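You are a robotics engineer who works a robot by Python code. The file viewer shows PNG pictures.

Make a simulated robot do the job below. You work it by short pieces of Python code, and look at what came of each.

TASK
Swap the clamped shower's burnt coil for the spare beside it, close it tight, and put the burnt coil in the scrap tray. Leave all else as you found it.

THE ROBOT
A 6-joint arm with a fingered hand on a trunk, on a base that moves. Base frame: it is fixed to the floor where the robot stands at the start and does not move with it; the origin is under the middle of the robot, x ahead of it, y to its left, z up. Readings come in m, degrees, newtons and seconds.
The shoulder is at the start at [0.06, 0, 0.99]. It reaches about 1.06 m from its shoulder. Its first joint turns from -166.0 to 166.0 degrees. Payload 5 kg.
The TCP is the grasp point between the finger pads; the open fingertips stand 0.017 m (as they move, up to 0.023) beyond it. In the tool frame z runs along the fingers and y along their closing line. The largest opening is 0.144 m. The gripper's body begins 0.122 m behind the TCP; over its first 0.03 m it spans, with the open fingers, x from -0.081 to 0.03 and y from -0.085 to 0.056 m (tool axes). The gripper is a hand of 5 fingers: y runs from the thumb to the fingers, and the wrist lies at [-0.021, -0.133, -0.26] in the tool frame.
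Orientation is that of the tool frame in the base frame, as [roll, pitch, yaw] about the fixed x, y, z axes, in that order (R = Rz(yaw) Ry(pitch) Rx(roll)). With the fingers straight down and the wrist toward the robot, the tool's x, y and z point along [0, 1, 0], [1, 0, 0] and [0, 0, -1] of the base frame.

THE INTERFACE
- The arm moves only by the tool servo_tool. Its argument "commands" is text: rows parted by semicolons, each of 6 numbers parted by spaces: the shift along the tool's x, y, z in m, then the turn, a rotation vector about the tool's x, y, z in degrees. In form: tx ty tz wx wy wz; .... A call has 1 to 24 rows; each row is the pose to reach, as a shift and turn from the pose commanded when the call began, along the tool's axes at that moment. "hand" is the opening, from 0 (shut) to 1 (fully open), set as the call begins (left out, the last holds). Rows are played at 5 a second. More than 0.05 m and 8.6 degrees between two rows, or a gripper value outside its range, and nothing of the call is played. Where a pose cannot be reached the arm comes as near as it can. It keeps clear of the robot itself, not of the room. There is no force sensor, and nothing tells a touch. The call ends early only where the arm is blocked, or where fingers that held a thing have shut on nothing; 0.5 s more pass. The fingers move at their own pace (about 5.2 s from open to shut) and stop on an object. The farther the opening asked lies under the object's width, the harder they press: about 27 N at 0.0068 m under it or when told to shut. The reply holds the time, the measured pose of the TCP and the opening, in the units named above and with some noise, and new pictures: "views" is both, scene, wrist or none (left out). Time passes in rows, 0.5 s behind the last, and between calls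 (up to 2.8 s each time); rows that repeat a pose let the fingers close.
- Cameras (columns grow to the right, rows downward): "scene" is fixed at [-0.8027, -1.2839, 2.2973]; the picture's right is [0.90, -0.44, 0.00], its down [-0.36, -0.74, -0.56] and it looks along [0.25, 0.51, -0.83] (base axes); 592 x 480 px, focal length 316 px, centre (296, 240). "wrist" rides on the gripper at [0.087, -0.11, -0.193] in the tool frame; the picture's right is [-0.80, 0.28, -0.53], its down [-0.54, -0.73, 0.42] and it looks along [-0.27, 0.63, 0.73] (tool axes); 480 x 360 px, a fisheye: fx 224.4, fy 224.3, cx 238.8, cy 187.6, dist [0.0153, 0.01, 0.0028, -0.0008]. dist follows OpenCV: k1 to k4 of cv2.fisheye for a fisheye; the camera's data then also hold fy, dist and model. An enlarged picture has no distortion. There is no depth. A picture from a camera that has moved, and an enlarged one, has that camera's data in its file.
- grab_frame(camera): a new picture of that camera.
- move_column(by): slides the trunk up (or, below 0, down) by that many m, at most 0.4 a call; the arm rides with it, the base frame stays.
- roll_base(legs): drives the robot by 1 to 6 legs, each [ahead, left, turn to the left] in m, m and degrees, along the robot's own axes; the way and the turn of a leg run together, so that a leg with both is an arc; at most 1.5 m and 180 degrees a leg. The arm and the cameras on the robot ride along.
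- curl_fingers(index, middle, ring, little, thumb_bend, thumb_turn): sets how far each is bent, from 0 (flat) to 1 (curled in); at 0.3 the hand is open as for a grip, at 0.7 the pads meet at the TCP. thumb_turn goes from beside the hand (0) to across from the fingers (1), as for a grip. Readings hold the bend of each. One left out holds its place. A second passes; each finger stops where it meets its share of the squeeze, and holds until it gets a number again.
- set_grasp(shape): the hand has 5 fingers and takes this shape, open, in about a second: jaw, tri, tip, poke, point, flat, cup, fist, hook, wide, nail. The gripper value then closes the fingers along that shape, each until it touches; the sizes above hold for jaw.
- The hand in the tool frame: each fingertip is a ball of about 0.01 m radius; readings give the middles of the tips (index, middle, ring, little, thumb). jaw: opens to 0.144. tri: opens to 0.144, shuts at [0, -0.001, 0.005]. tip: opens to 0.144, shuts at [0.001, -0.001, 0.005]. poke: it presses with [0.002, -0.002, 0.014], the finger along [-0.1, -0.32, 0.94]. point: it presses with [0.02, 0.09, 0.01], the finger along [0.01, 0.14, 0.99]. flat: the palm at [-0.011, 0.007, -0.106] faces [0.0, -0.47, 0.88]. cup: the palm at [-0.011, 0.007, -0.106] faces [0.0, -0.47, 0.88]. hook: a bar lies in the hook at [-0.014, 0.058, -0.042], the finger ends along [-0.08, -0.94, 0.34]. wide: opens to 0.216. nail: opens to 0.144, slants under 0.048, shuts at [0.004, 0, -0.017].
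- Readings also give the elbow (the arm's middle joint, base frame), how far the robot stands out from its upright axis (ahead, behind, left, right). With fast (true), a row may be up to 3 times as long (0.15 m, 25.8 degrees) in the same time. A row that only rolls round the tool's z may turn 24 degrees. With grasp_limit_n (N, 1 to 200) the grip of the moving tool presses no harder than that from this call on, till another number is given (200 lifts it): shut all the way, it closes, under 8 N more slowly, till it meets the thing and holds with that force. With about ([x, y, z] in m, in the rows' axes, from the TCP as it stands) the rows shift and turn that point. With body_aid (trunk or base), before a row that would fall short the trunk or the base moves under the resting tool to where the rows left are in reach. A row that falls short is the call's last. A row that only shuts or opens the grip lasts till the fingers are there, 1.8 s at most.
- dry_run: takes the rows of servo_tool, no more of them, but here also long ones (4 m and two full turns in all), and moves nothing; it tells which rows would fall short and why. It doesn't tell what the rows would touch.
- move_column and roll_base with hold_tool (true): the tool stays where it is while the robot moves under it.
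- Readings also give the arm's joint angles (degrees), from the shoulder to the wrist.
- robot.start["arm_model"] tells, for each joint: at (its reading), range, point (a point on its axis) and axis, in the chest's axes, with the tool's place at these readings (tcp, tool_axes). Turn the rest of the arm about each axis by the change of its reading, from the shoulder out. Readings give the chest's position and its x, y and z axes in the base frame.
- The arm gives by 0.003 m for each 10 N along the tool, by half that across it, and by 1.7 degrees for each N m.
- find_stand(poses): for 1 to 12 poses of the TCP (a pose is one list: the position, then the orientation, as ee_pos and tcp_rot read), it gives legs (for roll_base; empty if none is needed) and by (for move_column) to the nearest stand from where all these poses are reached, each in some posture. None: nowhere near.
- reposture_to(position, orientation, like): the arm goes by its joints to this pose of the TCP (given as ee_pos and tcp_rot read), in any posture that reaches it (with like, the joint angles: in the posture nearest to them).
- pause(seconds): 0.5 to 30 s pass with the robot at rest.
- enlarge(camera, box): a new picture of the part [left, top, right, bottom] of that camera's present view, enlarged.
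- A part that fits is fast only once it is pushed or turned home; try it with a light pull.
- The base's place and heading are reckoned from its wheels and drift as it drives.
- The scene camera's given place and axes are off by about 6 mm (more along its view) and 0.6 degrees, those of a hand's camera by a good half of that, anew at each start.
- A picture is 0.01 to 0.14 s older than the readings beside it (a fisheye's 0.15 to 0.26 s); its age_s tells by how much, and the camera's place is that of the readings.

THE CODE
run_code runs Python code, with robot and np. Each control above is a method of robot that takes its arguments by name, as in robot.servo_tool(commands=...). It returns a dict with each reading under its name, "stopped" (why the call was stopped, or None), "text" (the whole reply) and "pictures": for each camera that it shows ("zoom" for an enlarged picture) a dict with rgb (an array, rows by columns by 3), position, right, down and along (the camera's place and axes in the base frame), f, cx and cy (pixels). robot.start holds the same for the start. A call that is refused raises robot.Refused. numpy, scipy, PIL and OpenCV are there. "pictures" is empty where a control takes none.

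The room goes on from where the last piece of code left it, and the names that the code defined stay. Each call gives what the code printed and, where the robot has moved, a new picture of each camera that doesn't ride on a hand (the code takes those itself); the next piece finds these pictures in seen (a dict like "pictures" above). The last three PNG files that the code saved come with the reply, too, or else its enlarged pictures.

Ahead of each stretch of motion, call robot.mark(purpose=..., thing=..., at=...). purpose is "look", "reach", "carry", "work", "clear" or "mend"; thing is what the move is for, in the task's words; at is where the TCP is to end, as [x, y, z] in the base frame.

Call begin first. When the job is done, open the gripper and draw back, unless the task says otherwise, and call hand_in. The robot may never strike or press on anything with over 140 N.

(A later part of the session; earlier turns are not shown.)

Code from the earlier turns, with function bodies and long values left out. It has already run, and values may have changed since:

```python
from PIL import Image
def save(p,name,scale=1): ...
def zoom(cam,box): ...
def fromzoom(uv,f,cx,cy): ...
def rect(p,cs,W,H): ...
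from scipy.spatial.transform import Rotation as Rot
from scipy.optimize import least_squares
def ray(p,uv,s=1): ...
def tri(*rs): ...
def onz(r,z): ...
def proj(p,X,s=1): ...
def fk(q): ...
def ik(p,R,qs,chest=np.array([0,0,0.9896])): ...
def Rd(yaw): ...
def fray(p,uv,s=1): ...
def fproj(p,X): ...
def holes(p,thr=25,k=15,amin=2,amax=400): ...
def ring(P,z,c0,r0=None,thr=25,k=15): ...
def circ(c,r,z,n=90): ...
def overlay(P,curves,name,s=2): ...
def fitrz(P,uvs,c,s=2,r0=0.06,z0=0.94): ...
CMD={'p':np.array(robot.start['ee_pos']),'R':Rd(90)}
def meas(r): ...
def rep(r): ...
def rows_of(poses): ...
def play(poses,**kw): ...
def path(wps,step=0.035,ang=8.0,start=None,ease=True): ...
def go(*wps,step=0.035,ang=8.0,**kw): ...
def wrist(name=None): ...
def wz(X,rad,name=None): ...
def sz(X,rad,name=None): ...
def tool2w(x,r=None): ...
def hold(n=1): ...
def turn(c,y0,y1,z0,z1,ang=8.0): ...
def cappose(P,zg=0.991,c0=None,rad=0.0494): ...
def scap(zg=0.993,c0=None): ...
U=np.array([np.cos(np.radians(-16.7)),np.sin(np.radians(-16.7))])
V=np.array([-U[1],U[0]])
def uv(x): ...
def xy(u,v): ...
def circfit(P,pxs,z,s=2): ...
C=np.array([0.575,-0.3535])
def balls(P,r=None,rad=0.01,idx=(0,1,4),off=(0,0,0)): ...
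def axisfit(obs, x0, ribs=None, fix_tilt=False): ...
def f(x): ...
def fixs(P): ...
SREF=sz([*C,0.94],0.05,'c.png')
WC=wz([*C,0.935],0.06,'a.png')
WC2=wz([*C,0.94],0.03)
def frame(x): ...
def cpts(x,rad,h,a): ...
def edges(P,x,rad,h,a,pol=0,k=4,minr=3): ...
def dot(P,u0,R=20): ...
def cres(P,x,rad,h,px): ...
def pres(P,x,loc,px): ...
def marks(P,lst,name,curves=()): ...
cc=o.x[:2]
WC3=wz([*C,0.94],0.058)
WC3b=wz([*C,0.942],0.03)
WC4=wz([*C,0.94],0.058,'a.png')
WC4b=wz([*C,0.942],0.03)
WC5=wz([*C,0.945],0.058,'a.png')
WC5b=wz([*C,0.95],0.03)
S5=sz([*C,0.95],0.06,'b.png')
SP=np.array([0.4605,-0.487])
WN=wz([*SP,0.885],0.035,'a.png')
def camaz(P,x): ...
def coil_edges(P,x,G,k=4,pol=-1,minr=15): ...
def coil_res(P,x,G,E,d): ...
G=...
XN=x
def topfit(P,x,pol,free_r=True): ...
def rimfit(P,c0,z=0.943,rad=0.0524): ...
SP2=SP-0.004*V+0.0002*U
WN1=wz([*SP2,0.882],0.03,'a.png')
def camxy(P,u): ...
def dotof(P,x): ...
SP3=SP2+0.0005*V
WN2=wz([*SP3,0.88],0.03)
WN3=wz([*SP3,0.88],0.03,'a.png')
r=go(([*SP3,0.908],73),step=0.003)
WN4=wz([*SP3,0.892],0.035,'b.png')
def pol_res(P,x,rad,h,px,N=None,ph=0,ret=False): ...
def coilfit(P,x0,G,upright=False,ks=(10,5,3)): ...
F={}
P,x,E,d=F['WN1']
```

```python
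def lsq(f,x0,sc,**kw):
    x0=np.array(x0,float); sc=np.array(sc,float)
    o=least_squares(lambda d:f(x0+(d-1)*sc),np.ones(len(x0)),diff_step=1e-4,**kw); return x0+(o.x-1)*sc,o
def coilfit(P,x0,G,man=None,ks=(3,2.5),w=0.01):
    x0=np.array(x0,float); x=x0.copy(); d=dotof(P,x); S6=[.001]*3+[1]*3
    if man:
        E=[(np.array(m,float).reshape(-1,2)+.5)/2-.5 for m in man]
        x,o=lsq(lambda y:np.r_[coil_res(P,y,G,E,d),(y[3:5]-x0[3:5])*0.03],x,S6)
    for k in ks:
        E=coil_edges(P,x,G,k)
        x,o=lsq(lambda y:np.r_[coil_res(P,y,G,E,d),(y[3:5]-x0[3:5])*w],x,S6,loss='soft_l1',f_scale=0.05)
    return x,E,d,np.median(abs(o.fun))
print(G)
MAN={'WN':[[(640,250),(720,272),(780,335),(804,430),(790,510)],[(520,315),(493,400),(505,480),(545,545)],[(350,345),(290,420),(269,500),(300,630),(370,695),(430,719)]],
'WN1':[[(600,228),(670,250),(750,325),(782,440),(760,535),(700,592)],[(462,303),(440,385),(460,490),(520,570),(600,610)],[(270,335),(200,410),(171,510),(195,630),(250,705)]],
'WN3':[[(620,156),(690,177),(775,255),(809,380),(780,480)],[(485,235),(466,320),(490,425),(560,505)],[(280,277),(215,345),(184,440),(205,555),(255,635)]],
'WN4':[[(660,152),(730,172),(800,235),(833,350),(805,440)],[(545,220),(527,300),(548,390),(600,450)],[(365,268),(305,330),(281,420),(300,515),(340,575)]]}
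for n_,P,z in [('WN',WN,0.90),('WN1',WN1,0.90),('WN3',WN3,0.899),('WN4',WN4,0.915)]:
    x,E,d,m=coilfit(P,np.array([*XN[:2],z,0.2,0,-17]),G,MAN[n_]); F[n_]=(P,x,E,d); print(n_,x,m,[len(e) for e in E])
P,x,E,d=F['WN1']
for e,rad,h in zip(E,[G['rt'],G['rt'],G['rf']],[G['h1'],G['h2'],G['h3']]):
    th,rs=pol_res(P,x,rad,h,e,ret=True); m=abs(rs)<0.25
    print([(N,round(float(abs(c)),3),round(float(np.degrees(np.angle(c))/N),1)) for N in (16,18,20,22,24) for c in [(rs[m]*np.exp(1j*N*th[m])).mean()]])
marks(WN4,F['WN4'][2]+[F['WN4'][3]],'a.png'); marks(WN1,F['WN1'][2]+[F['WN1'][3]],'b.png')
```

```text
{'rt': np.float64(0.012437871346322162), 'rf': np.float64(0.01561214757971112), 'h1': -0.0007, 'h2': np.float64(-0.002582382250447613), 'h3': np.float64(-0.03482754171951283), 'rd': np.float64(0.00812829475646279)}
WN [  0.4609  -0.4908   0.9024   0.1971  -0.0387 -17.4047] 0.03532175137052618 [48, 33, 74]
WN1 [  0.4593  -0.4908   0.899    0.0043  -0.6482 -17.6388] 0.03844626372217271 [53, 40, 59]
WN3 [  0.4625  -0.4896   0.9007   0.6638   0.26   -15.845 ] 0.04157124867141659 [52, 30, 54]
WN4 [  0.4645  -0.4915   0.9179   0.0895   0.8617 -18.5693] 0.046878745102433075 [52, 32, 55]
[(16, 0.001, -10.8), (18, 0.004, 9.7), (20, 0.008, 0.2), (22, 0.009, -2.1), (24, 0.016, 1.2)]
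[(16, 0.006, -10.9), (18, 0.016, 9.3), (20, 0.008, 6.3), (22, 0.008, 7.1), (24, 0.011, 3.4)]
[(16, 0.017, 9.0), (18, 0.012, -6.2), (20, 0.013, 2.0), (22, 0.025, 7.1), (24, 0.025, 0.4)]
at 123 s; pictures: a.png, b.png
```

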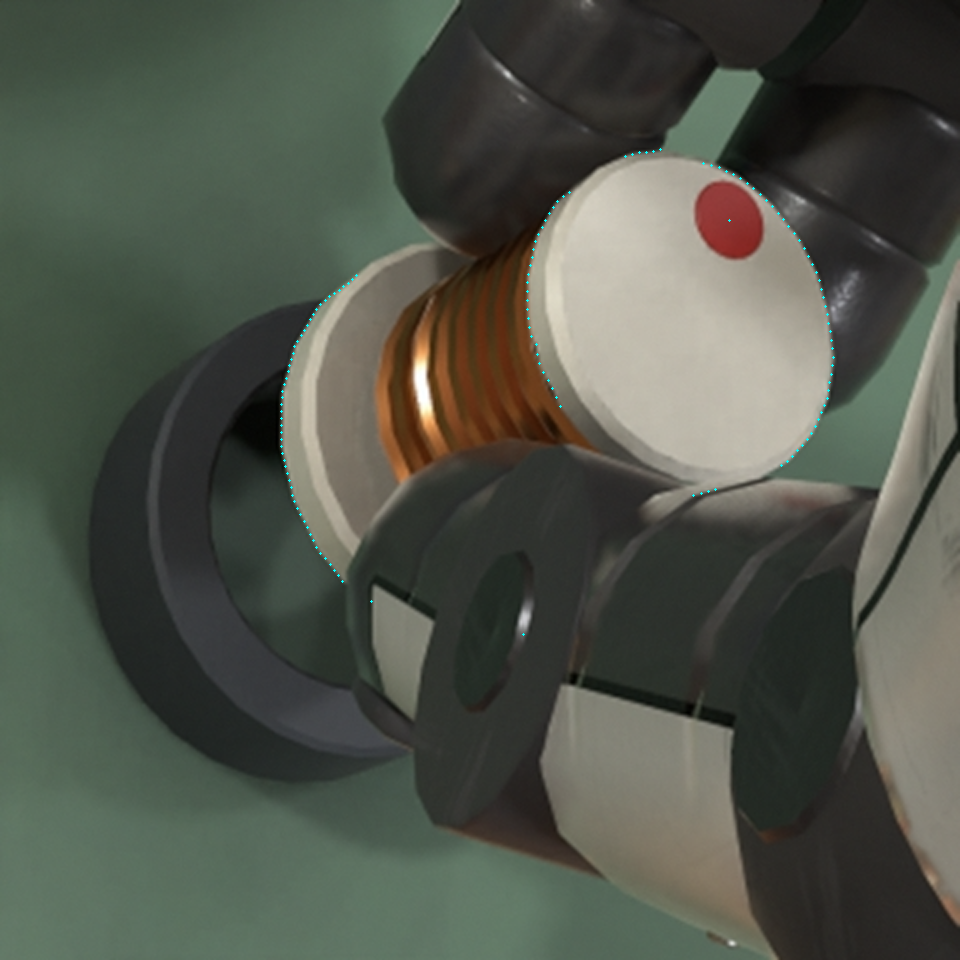

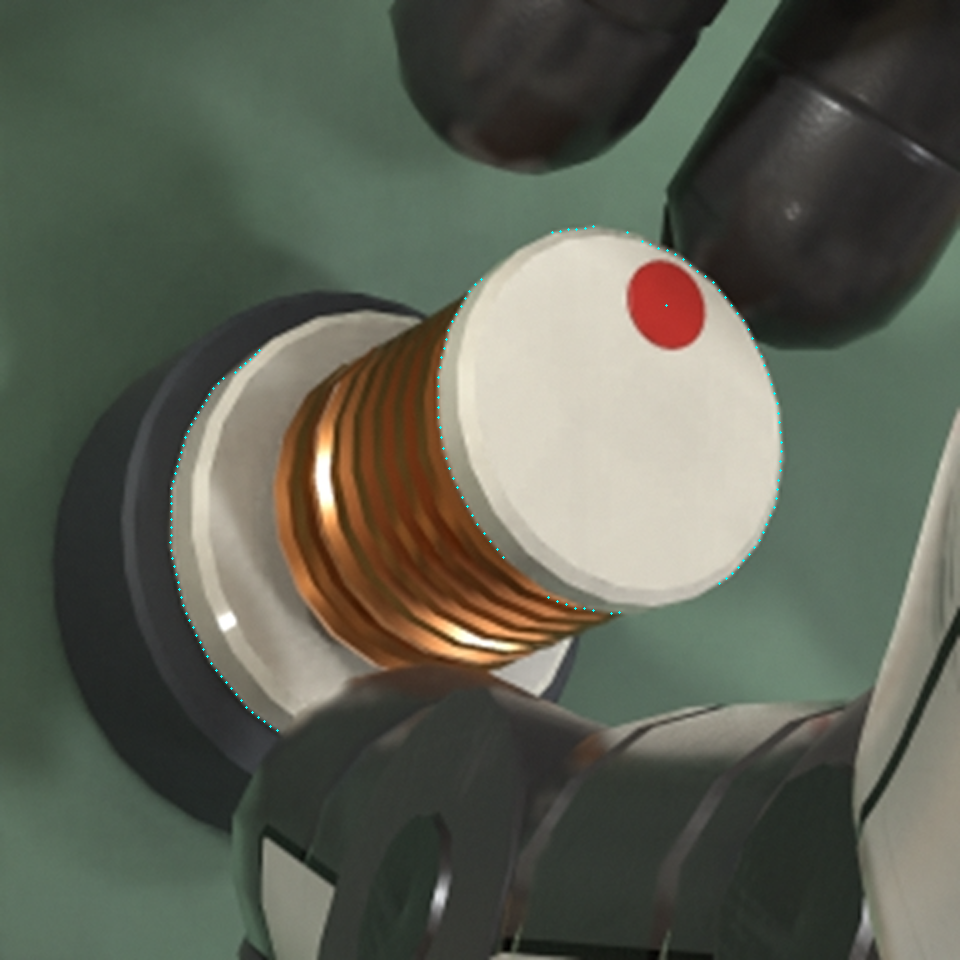

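```python
RC=Rot.from_rotvec(np.radians([0,-0.9,0.5])).as_matrix()@Rd(73)
pc=np.array([C[0]-0.001,C[1]-0.0003,0.970])
r=go(([*SP3,0.945],73,0.02),([*(SP3+0.15*(C-SP3)),0.985],73),([*(SP3+0.4*(C-SP3)),1.005],73),([*(SP3+0.9*(C-SP3)),1.003],RC),(pc+[0,0,0.02],RC,0.02),(pc,RC,0.01))
WI=wz([*C,0.945],0.058,'a.png'); WIb=wz([*C,0.95],0.033,'b.png'); SI=sz([*C,0.95],0.06,'c.png'); print(r['fingertips'])
```

```text
t 125.9 pos [ 0.574  -0.3545  0.9701] rot [179.2, -0.3, 73.5] w 0.0153 | err mm [ 0.  -0.7  0.1] deg [ 0.06  0.05 -0.  ] stopped None
[[0.0129, 0.0158, 0.0044], [-0.0131, 0.016, 0.0051], [-0.0345, -0.0057, -0.093], [-0.0524, -0.0087, -0.0997], [0.0014, -0.0171, 0.0029]]
at 126 s; pictures: scene, a.png, b.png, c.png
```

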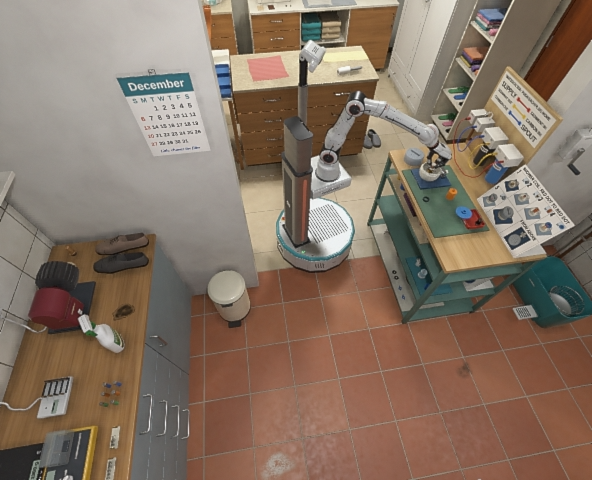

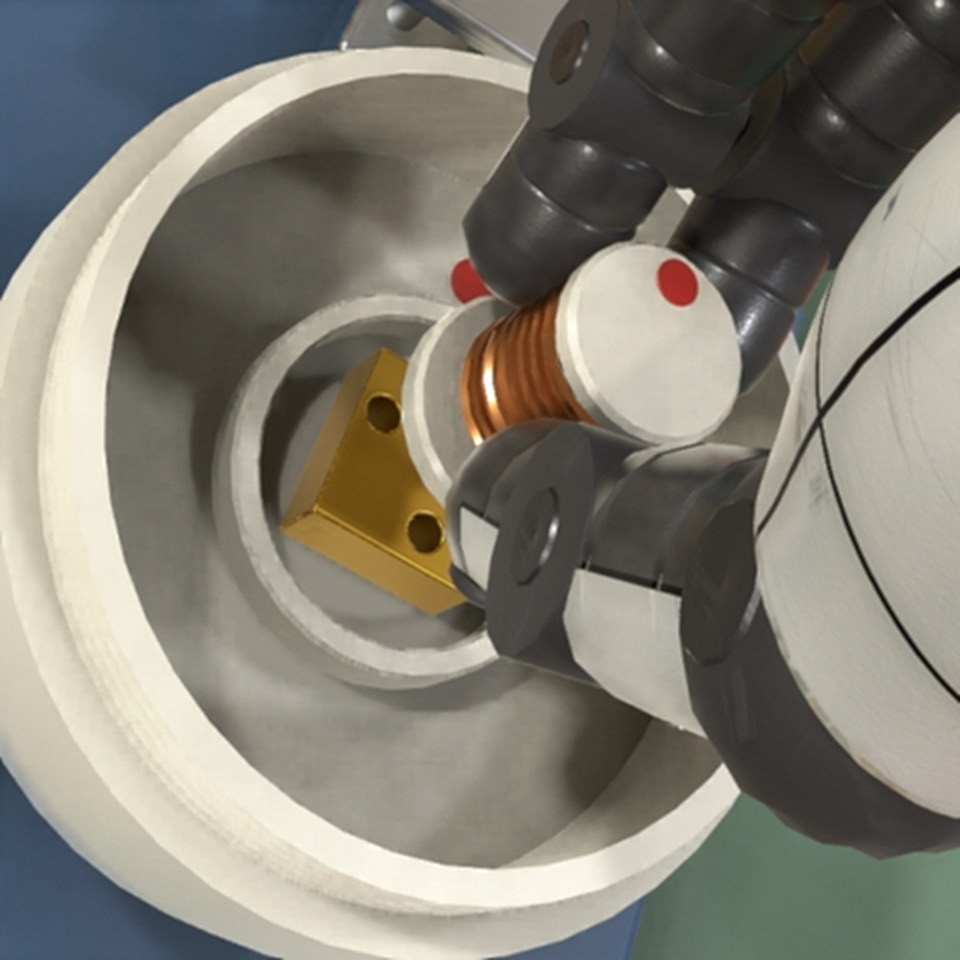

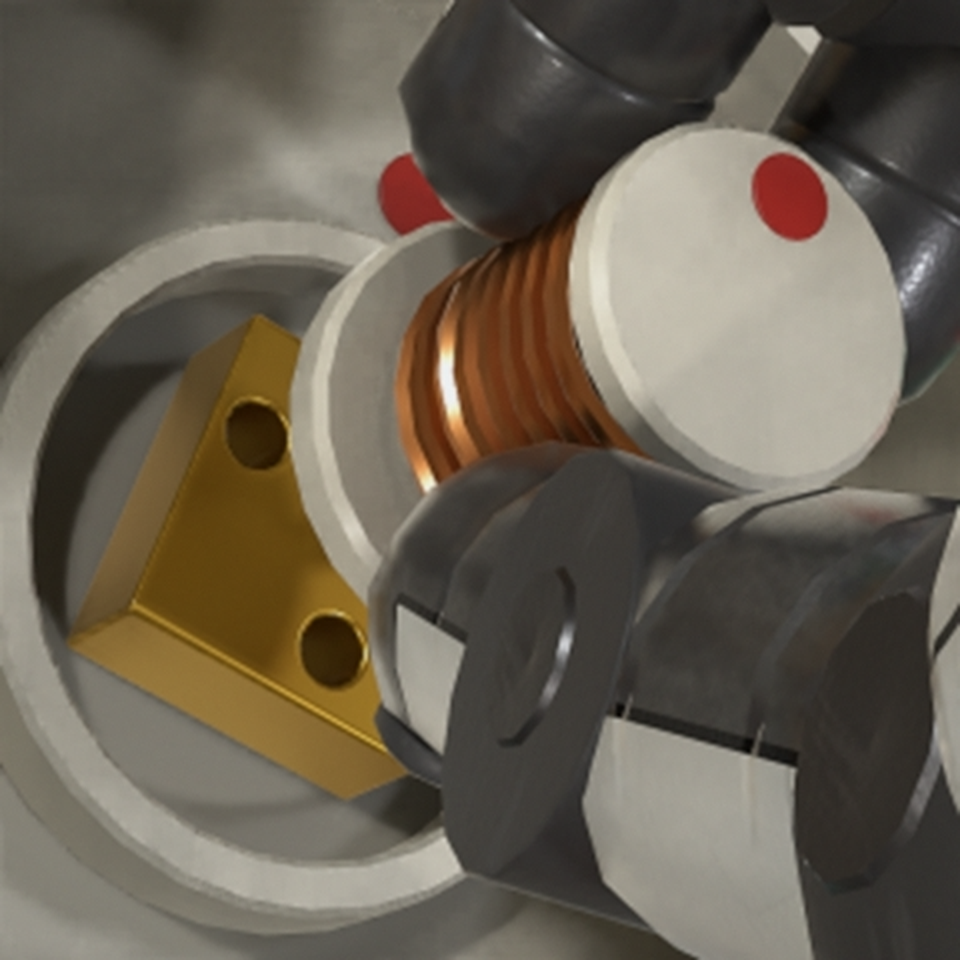

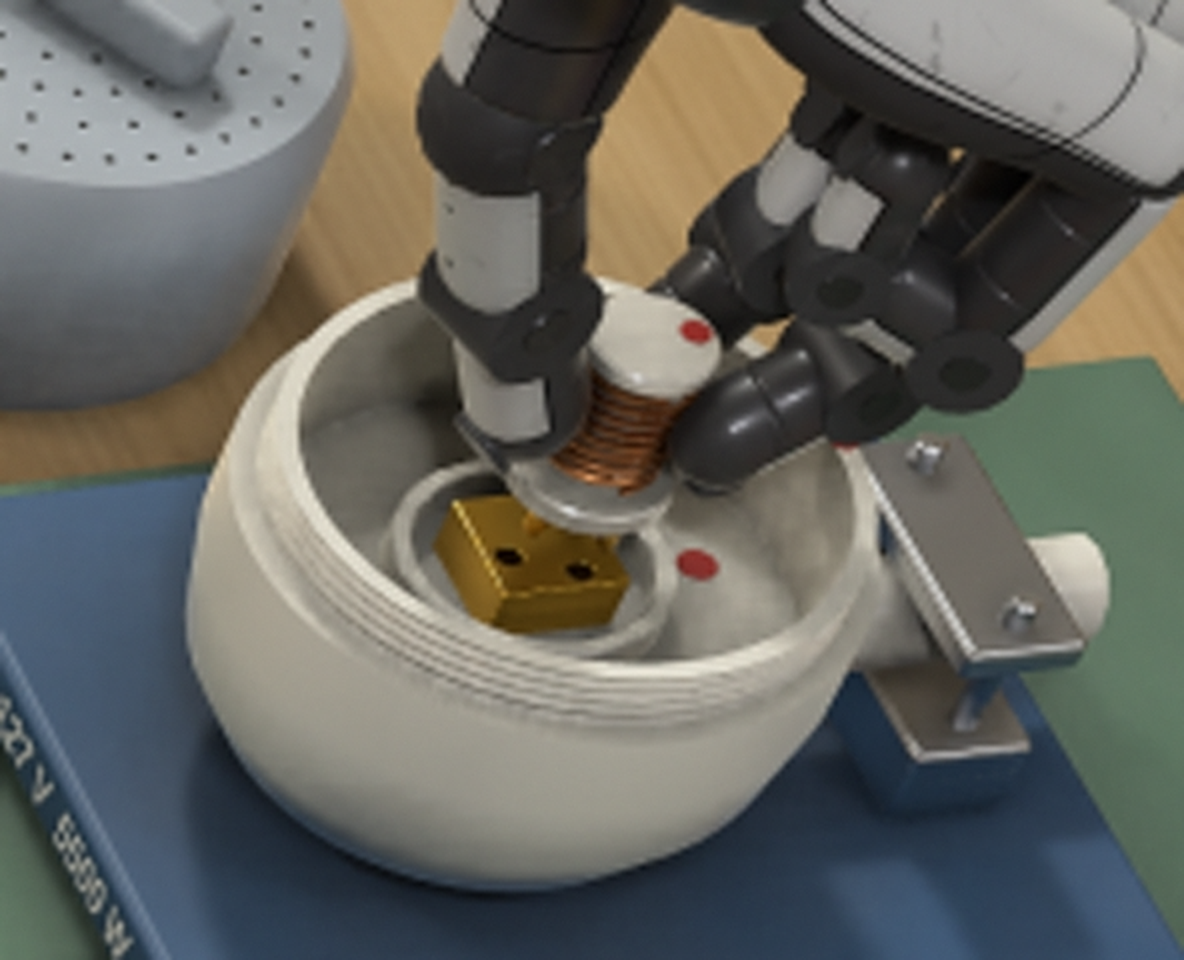

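```python
O=np.array([*cc,0.943])
def tobody(P,Pw):
    x,_,_=rimfit(Pw,cc); Rm=Rot.from_rotvec(np.radians([x[3],x[4],0])).as_matrix().T
    return dict(P,position=O+Rm@(P['position']-x[:3]),right=Rm@P['right'],down=Rm@P['down'],along=Rm@P['along'])
B2=tobody(WC2,WC); B4=tobody(WC4b,WC4); B3=tobody(WC3b,WC3); B5=tobody(WC5b,WC5); BI=tobody(WIb,WI)
xr=np.array([*cc,0.961,0,0,-17])
print(topfit(B2,xr,1))
DREF=onz(ray(B2,dotof(B2,xr)),0.9612); print(DREF,onz(ray(B3,dotof(B3,xr)),0.9612),onz(ray(B4,dotof(B4,xr)),0.9612))
dS=dot(SREF,np.array([650,345])/2,R=13); SOFF=DREF-onz(ray(fixs(SREF),dS),0.9612); print(SOFF)
def sbody(P): Q=fixs(P); return dict(Q,position=Q['position']+SOFF)
def sdot(S,u): return ray(sbody(S),dot(S,dot(S,np.array(u)/2,R=12),R=12))
X5,e=tri(ray(B5,dotof(B5,[*cc,0.977,0,0,-17])),sdot(S5,(693,329))); print('burnt lifted',(X5-DREF)*1000,e)
XI,e=tri(ray(BI,dot(BI,np.array([790,197])/2,R=30)),sdot(SI,(695,331))); print('spare',(XI-DREF)*1000,e)
def flangec(P,px,z): 
    o=least_squares(lambda c:[np.linalg.norm(onz(ray(P,u,2),z)[:2]-c)-0.0158 for u in px],cc); return o.x,o.fun*1000
fb=flangec(B3,[(222,362),(190,425),(182,490),(200,575),(235,640),(268,682)],0.961-0.0353); print('burnt flange',(fb[0]-cc)*1000,fb[1])
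zf=XI[2]-0.0355
fi=flangec(BI,[(335,288),(303,345),(289,410),(298,485),(325,550),(360,602)],zf); print('spare flange',(fi[0]-cc)*1000,fi[1])
xt=topfit(BI,[XI[0]-0.008,XI[1]+0.0024,XI[2]-0.0002,0,0,-17],-1); print(xt,(xt[0][:2]-cc)*1000)
print('scene flange burnt',(flangec(sbody(SREF),[(460,480),(480,517),(520,539),(565,547),(605,538)],0.961-0.0353)[0]-cc)*1000)
print('scene flange spare',(flangec(sbody(SI),[(510,485),(535,512),(570,529),(610,533),(650,522)],zf)[0]-cc)*1000)
def avg(fn,n=6):
    ps=[fn() for _ in range(n)]; return dict(ps[0],rgb=np.mean([np.asarray(p['rgb'],float) for p in ps],0))
def crop(P,box,name,s=6,gain=1.0):
    Image.fromarray(np.clip(np.asarray(P['rgb'],float)*gain,0,255).astype(np.uint8)).crop(box).resize(((box[2]-box[0])*s,(box[3]-box[1])*s),Image.BICUBIC).save(name)
SIa=avg(lambda:sz([*C,0.95],0.06)); crop(SIa,(200,200,360,330),'a.png',gain=1.3); crop(S5,(200,200,360,330),'b.png',gain=1.3)
```

```text
(array([  0.5761,  -0.3542,   0.961 ,   0.    ,   0.    , -17.    ]), np.float64(0.01261809373868295), np.float64(0.008290504631227793), np.float64(-17.69384056249916), 59)
[ 0.584  -0.3567  0.9612] [ 0.5841 -0.3567  0.9612] [ 0.5841 -0.3568  0.9612]
[-0.0011 -0.0036  0.    ]
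burnt lifted [ 1.7323 -1.1766 16.2037] [0.0001, 0.0001]
spare [ 2.1332 -2.6441 17.3848] [0.0012, 0.0012]
burnt flange [0.4219 0.082 ] [-0.0346  0.0846  0.0606 -0.119  -0.1351  0.1685]
spare flange [ 2.6631 -2.3867] [ 0.1399 -0.0436 -0.015  -0.1044 -0.1004  0.2096]
(array([  0.5793,  -0.3577,   0.9784,   0.    ,   0.    , -17.    ]), np.float64(0.012868765576109071), np.float64(0.008500763526900162), np.float64(-17.151636474853433), 55) [ 3.1629 -3.5006]
scene flange burnt [ 0.0077 -0.3623]
scene flange spare [ 0.8647 -2.4631]
at 126 s; pictures: a.png, b.png
```

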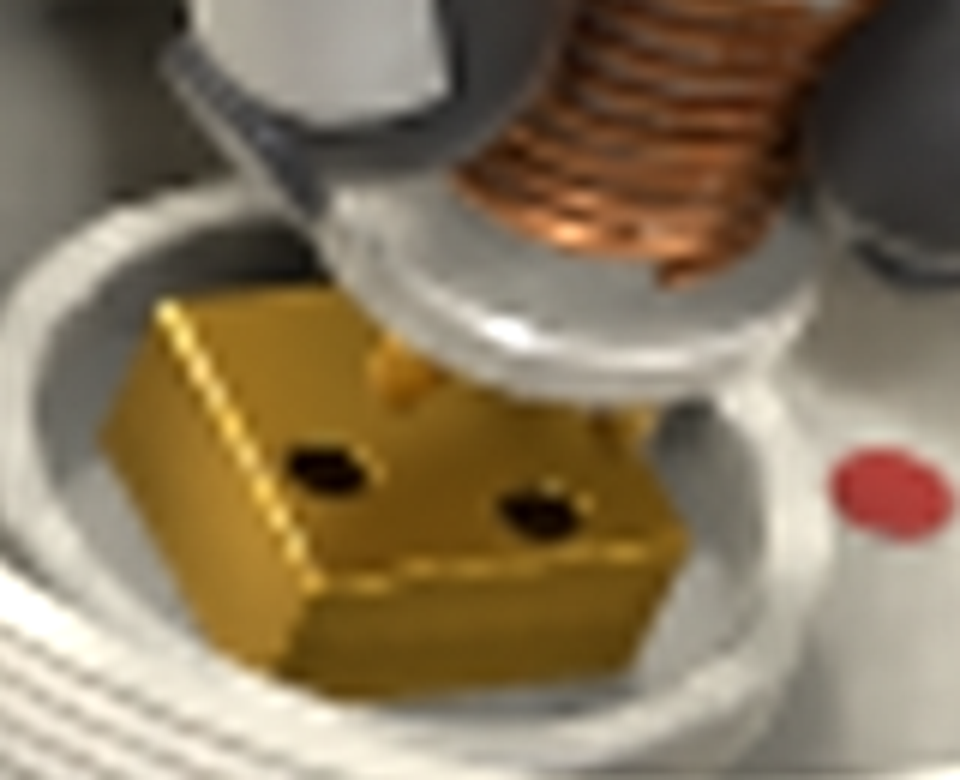

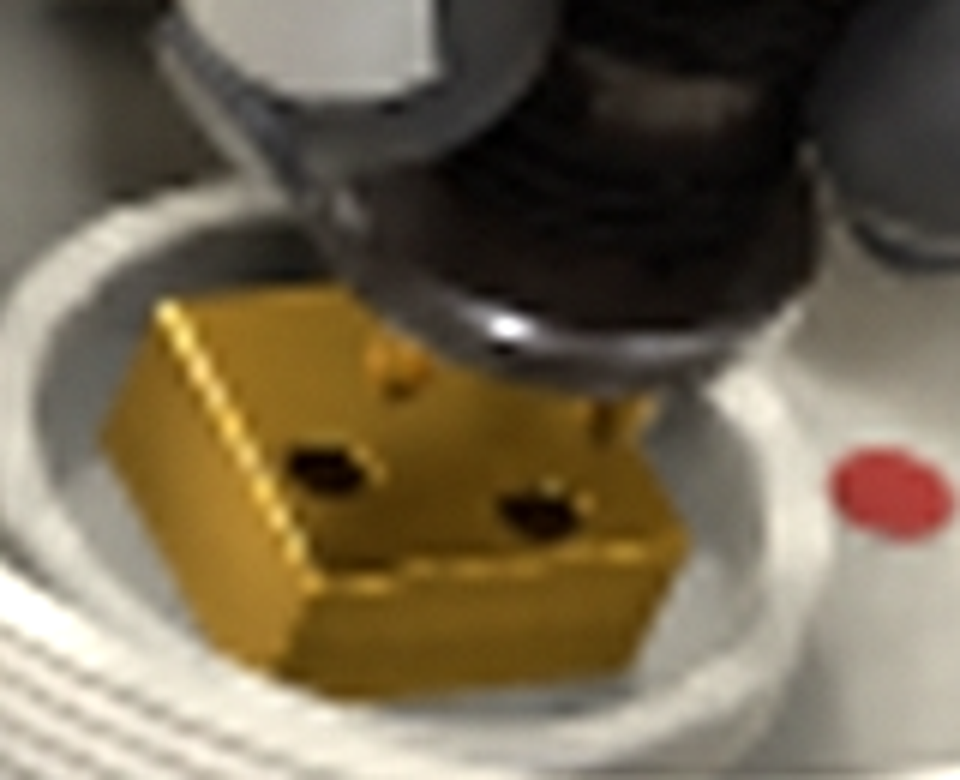

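```python
x,n,m=rimfit(WI,cc); print(x,n,m); marks(WI,[],'a.png',[cpts(x,0.0524,0,np.arange(0,360,2))])
def rimfit(P,c0,z=0.943,rad=0.0524):
    best=None
    for dx,dy in [(0,0),(.002,0),(-.002,0),(0,.002),(0,-.002),(-.003,.002),(.003,-.002)]:
        x=np.array([c0[0]+dx,c0[1]+dy,z,0.25,0,-16.5])
        for k in [10,4,3]:
            e=edges(P,x,rad,0,np.arange(0,360,2),1,k,minr=10)
            y,o=lsq(lambda y:np.r_[cres(P,[*y,0],rad,0,e),(y[3]-0.25)*.3,y[4]*.3],x[:5],[.001,.001,.001,1,1],loss='cauchy',f_scale=0.1 if k<10 else 0.5); x[:5]=y
        sc=(abs(o.fun)<0.08).sum()
        if best is None or sc>best[1]: best=(x,sc,np.median(abs(o.fun)))
    return best
print(rimfit(WI,cc))
BI=tobody(WIb,WI)
XI,e=tri(ray(BI,dot(BI,np.array([790,197])/2,R=30)),sdot(SI,(695,331))); print('spare',(XI-DREF)*1000,e)
zf=XI[2]-0.0355
fi=flangec(BI,[(335,288),(303,345),(289,410),(298,485),(325,550),(360,602)],zf); print('spare flange',(fi[0]-cc)*1000,fi[1])
xt=topfit(BI,[XI[0]-0.008,XI[1]+0.0024,XI[2]-0.0002,0,0,-17],-1); print(xt,(xt[0][:2]-cc)*1000)
print('scene flange spare',(flangec(sbody(SI),[(510,485),(535,512),(570,529),(610,533),(650,522)],zf)[0]-cc)*1000)
```

```text
[  0.5778  -0.3552   0.9397   0.1295  -0.1638 -16.5   ] 122 0.027081537094797437
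(array([  0.5778,  -0.3552,   0.9397,   0.1302,  -0.164 , -16.5   ]), np.int64(121), np.float64(0.027493325411281216))
spare [ 2.1335 -2.6439 17.3847] [0.0012, 0.0012]
spare flange [ 2.6633 -2.3868] [ 0.1399 -0.0436 -0.015  -0.1044 -0.1004  0.2095]
(array([  0.5793,  -0.3577,   0.9784,   0.    ,   0.    , -17.    ]), np.float64(0.012868804517041416), np.float64(0.00850074999361605), np.float64(-17.151070173064095), 55) [ 3.1632 -3.5006]
scene flange spare [ 0.8649 -2.463 ]
at 126 s; pictures: a.png
```

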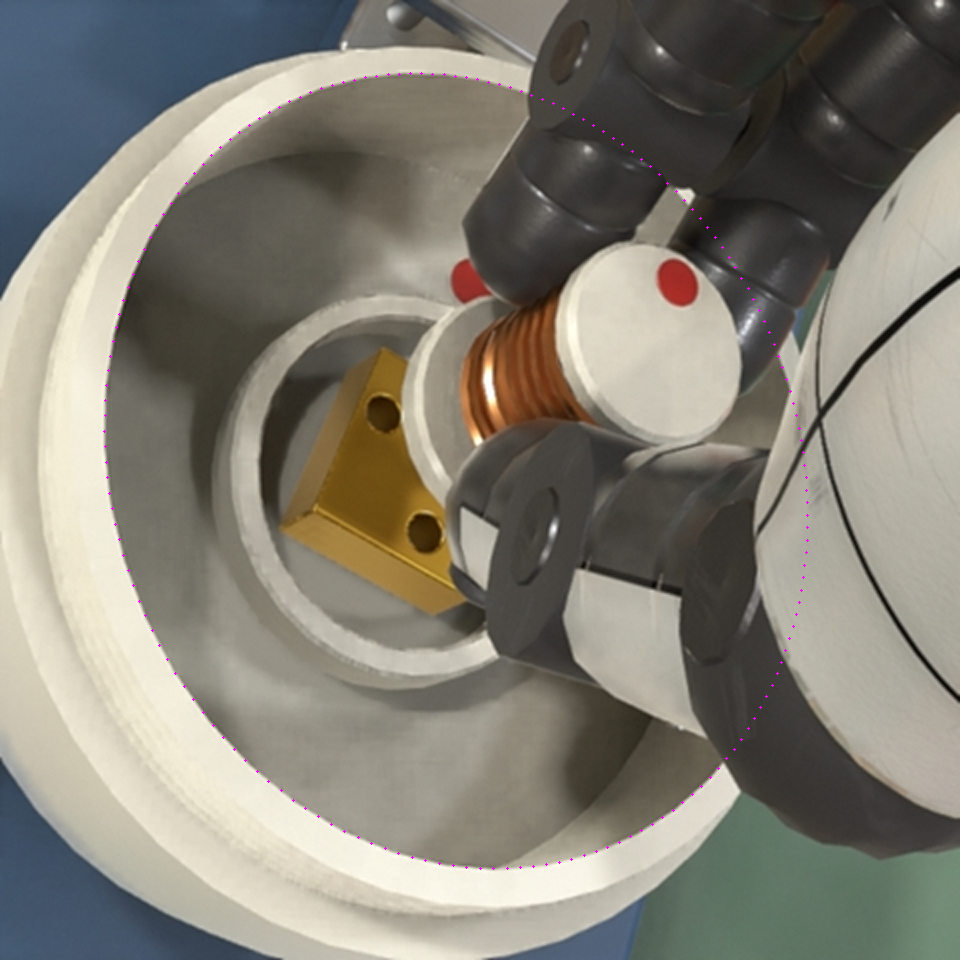

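```python
FL_CAM=[camxy(WIb,(np.array(u)+.5)/2-.5) for u in [(335,288),(303,345),(289,410),(298,485),(325,550),(360,602)]]
D_CAM=camxy(WIb,dot(WIb,np.array([790,197])/2,R=30))
def uncam(P,c): return np.array([P['cx'],P['cy']])+np.array(c)/235*P['f']
def measure(show=True):
    Ww=wz([*C,0.945],0.058); Wb=wz(CMD['p']-[0,0,0.016],0.033); S=sz([*C,0.95],0.06)
    print('age',Ww['age_s'],'rim',rimfit(Ww,cc))
    B=tobody(Wb,Ww); d=dot(B,dot(B,uncam(B,D_CAM),R=32),R=30); print('dot in cam',camxy(B,d),D_CAM)
    Sb=sbody(S); g=onz(ray(B,d),B['position'][2]-0.1855); u=proj(Sb,g)*2
    X,e=tri(ray(B,d),sdot(S,u)); print('dot off',(X-DREF)*1000,e)
    xt=topfit(B,[X[0]-0.008,X[1]+0.0024,X[2]-0.0002,0,0,-17],-1); print('top',(xt[0][:2]-cc)*1000,xt[1:])
    fi=flangec(B,[(uncam(B,c)+.5)*2-.5 for c in FL_CAM],X[2]-0.0355); print('flange (if unmoved in hand)',(fi[0]-fb[0])*1000)
    if show: marks(Wb,[uncam(B,c) for c in FL_CAM],'a.png'); crop(S,(170,130,400,340),'b.png',s=4,gain=1.2)
    return X,Wb,S
_=measure()
```

```text
age 0.195 rim (array([  0.5778,  -0.3552,   0.9397,   0.1288,  -0.1653, -16.5   ]), np.int64(120), np.float64(0.026455508972910574))
dot in cam [ 5.1414 37.7572] [ 5.3004 37.8102]
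dot off [ 2.2469 -2.5624 17.2435] [0.0012, 0.0012]
top [ 3.2571 -3.413 ] (np.float64(0.012837993092060893), np.float64(0.008482736367929046), np.float64(-17.075894475520126), 53)
flange (if unmoved in hand) [ 2.2949 -2.5329]
at 126 s; pictures: a.png, b.png
```

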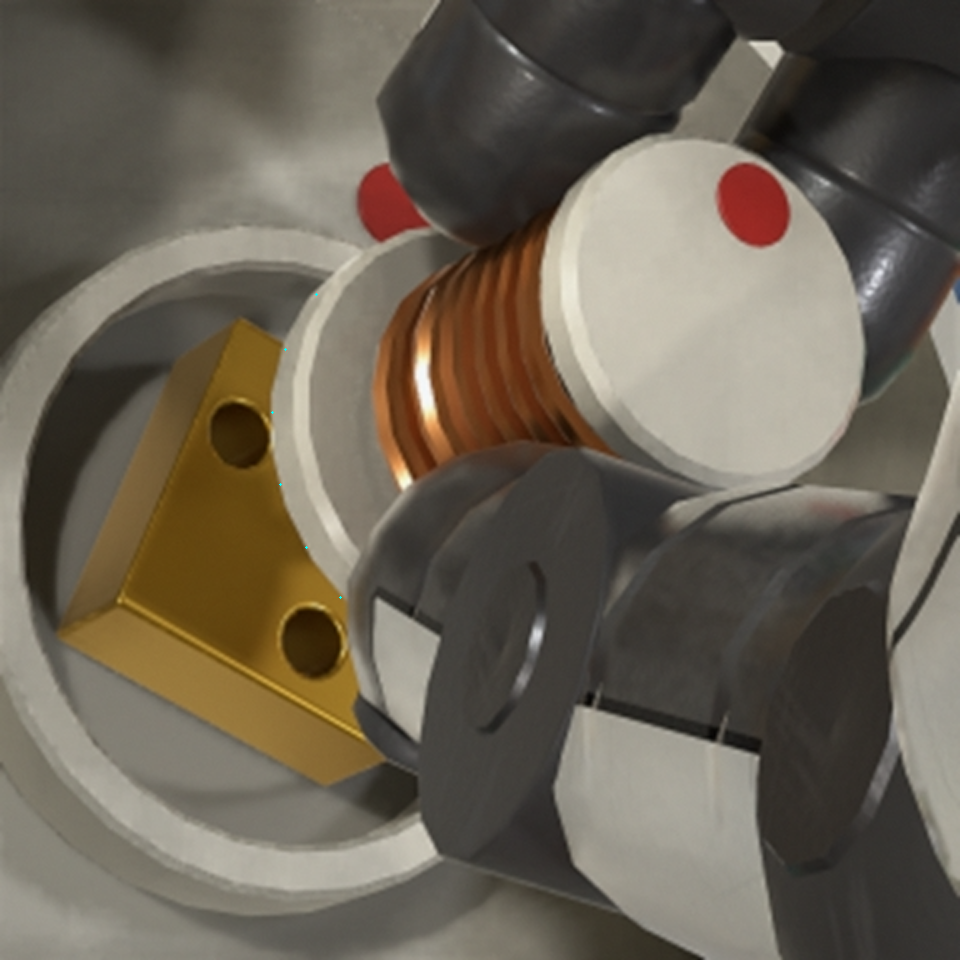

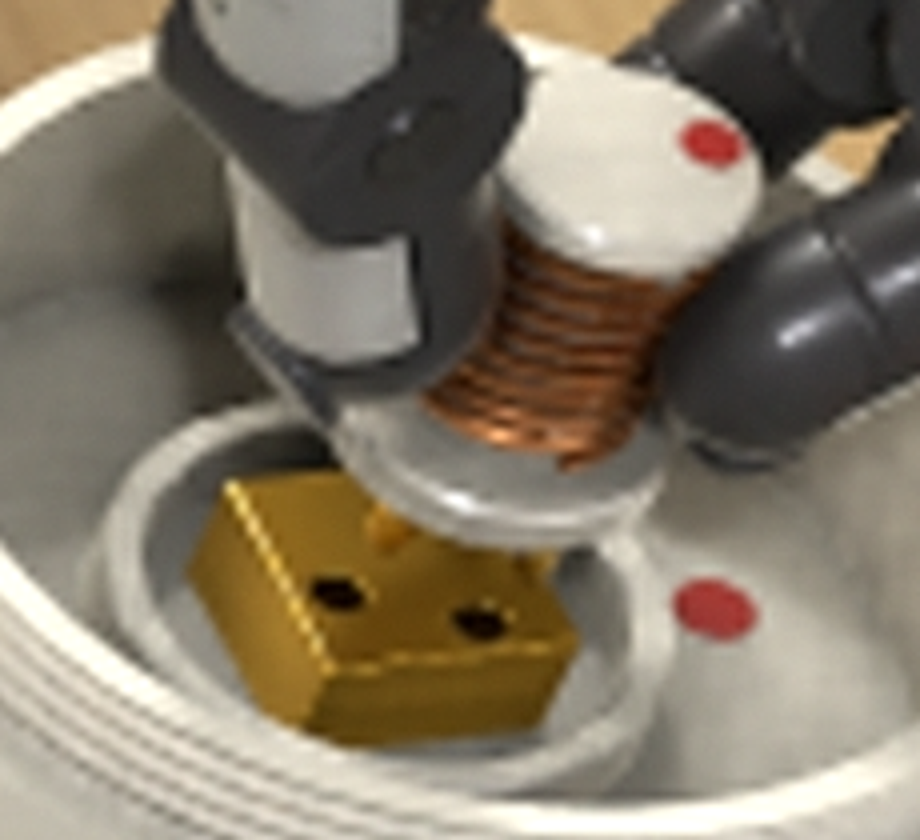

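```python
r=robot.pause(seconds=0.5); rep(r)
X,Wb,S=measure()
zf=X[2]-0.0355
print('scene flange spare',(flangec(sbody(SI),[(510,485),(535,512),(570,529),(610,533),(650,522)],zf)[0]-cc)*1000)
```

```text
t 126.4 pos [ 0.5739 -0.3544  0.9705] rot [179.2, -0.3, 73.5] w 0.0153 | err mm [-0.1 -0.6  0.5] deg [ 0.06  0.05 -0.  ] stopped None
age 0.204 rim (array([  0.5777,  -0.3551,   0.9438,   0.1716,  -0.1332, -16.5   ]), np.int64(116), np.float64(0.02366249911891355))
dot in cam [ 5.1422 37.7587] [ 5.3004 37.8102]
dot off [ 2.0429 -1.7891 16.1622] [0.0001, 0.0001]
top [ 1.9936 -1.9146] (np.float64(0.012677619932799672), np.float64(0.008358364203486622), np.float64(-17.08890890483728), 54)
flange (if unmoved in hand) [ 1.278  -1.4959]
scene flange spare [ 2.0965 -1.6344]
at 126 s; pictures: scene, a.png, b.png
```

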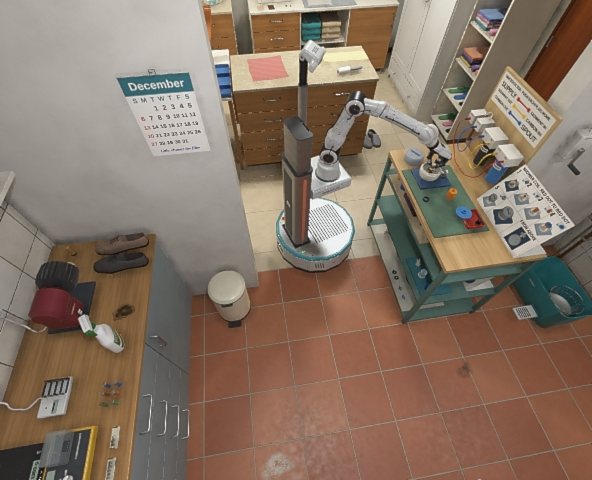

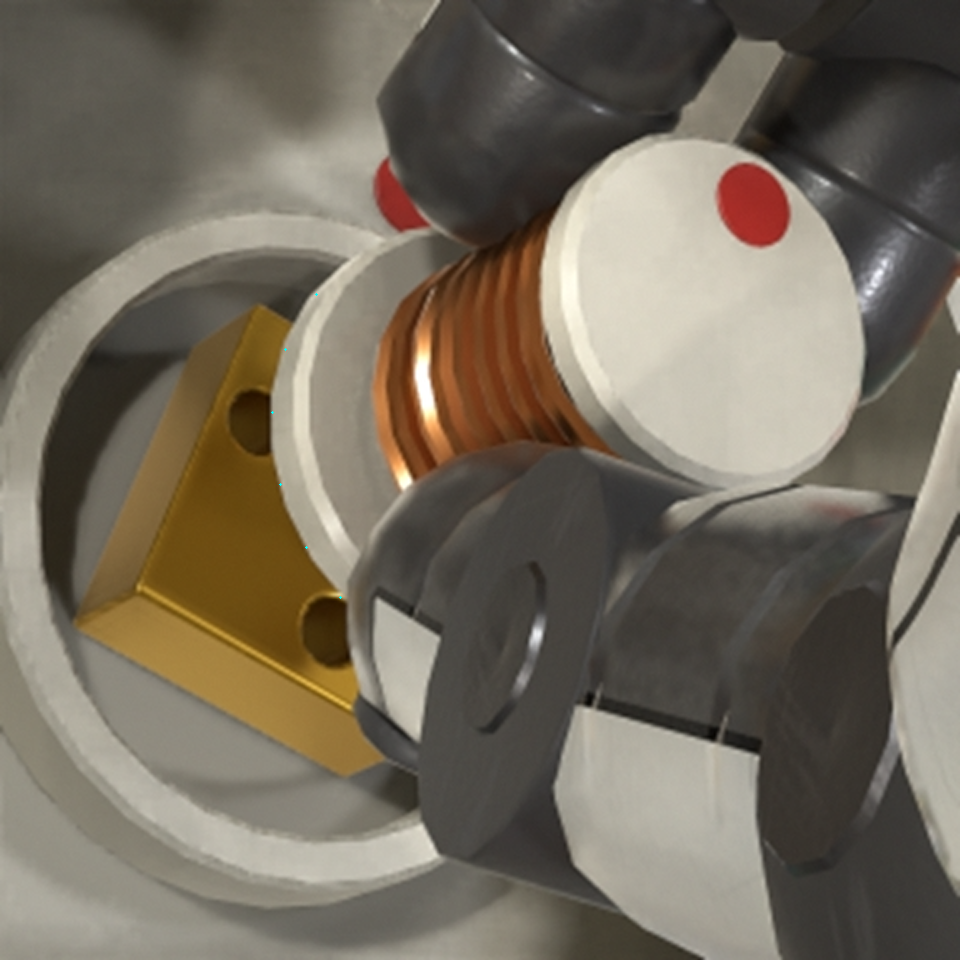

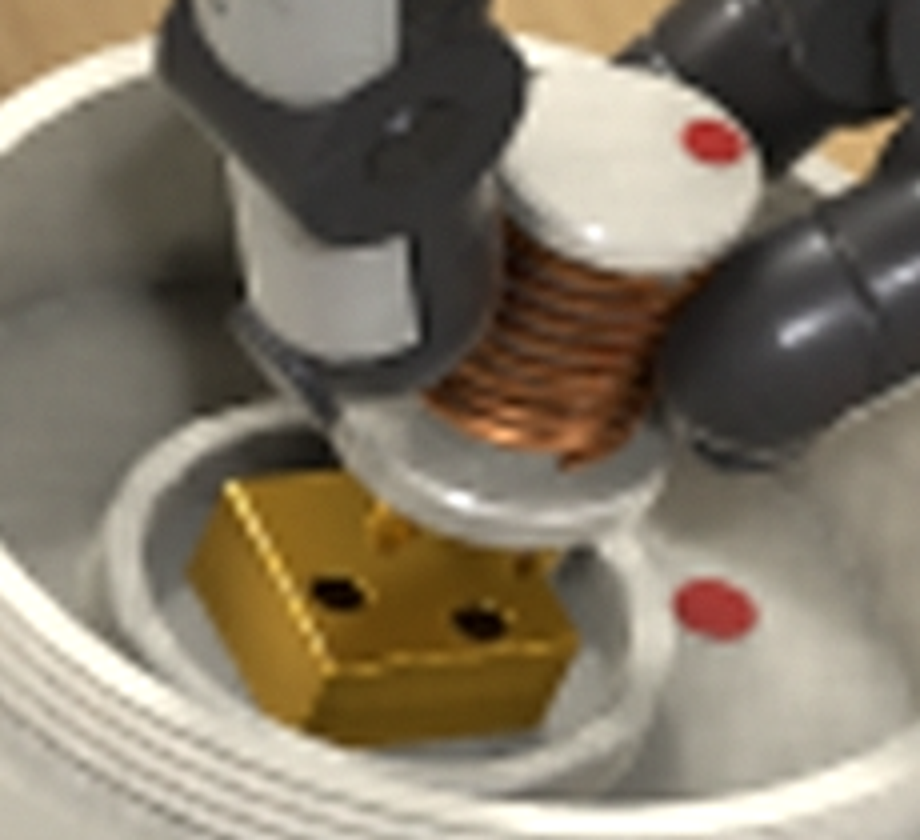

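```python
pc2=pc+[-0.0016,0.00145,-0.004]
r=play(path([(pc2,RC)],step=0.003)+[(pc2,RC)]*2)
X,Wb,S=measure()
```

```text
t 127.2 pos [ 0.5722 -0.3537  0.9662] rot [179.2, -0.3, 73.5] w 0.0153 | err mm [-0.2 -1.4  0.2] deg [ 0.06  0.05 -0.  ] stopped None
age 0.211 rim (array([  0.5768,  -0.3555,   0.9419,   0.2313,  -0.0508, -16.5   ]), np.int64(112), np.float64(0.027534827953024782))
dot in cam [ 5.2165 37.7907] [ 5.3004 37.8102]
dot off [ 0.8897 -0.3269 11.3228] [0.0002, 0.0002]
top [ 0.9634 -0.5556] (np.float64(0.012715899353286193), np.float64(0.008380199360276227), np.float64(-16.981617093414865), 58)
flange (if unmoved in hand) [0.2358 0.0286]
at 127 s; pictures: scene, a.png, b.png
```

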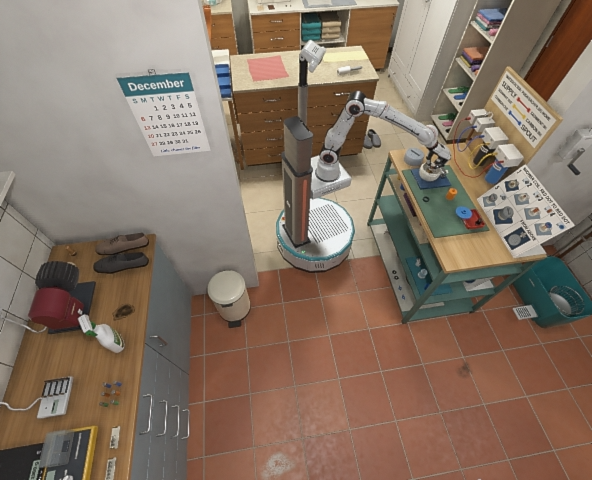

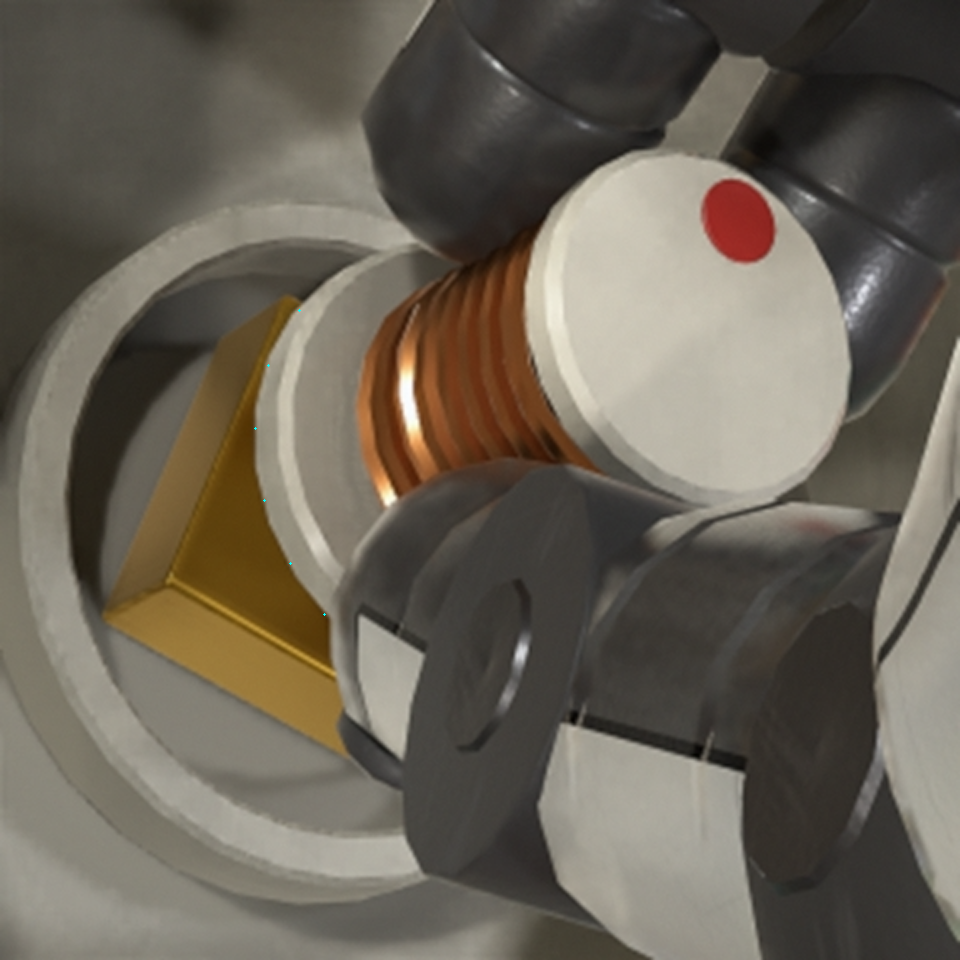

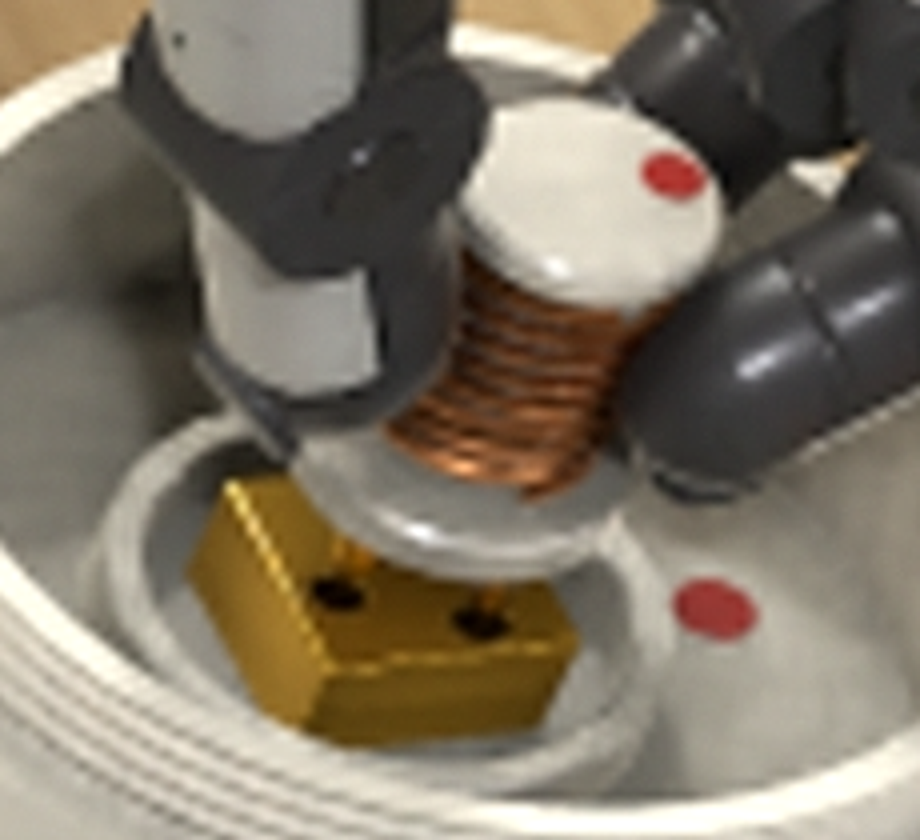

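```python
pc3=pc2+[-0.0005,0.0001,-0.007]
robot.mark(purpose='work',thing='spare coil',at=list(pc3-[0,0,0.008]))
r=play(path([(pc2+[-0.0004,0.0001,-0.0015],RC),(pc3,RC)],step=0.0016)+[(pc3,RC)])
X,Wb,S=measure()
```

```text
t 128.5 pos [ 0.5722 -0.3534  0.9588] rot [179.2, -0.4, 73.4] w 0.0153 | err mm [ 0.3 -1.1 -0.2] deg [ 0.15  0.02 -0.1 ] stopped None
age 0.21 rim (array([  0.5775,  -0.3537,   0.9414,   0.3021,   0.0064, -16.5   ]), np.int64(106), np.float64(0.02705546364635547))
dot in cam [ 5.3318 37.8269] [ 5.3004 37.8102]
dot off [-0.3638 -0.6351  4.8177] [0.0003, 0.0003]
top [-0.1428 -0.9096] (np.float64(0.012739642672910285), np.float64(0.008390533615938304), np.float64(-17.287550008925198), 55)
flange (if unmoved in hand) [-0.8618 -0.2152]
at 129 s; pictures: scene, a.png, b.png
```

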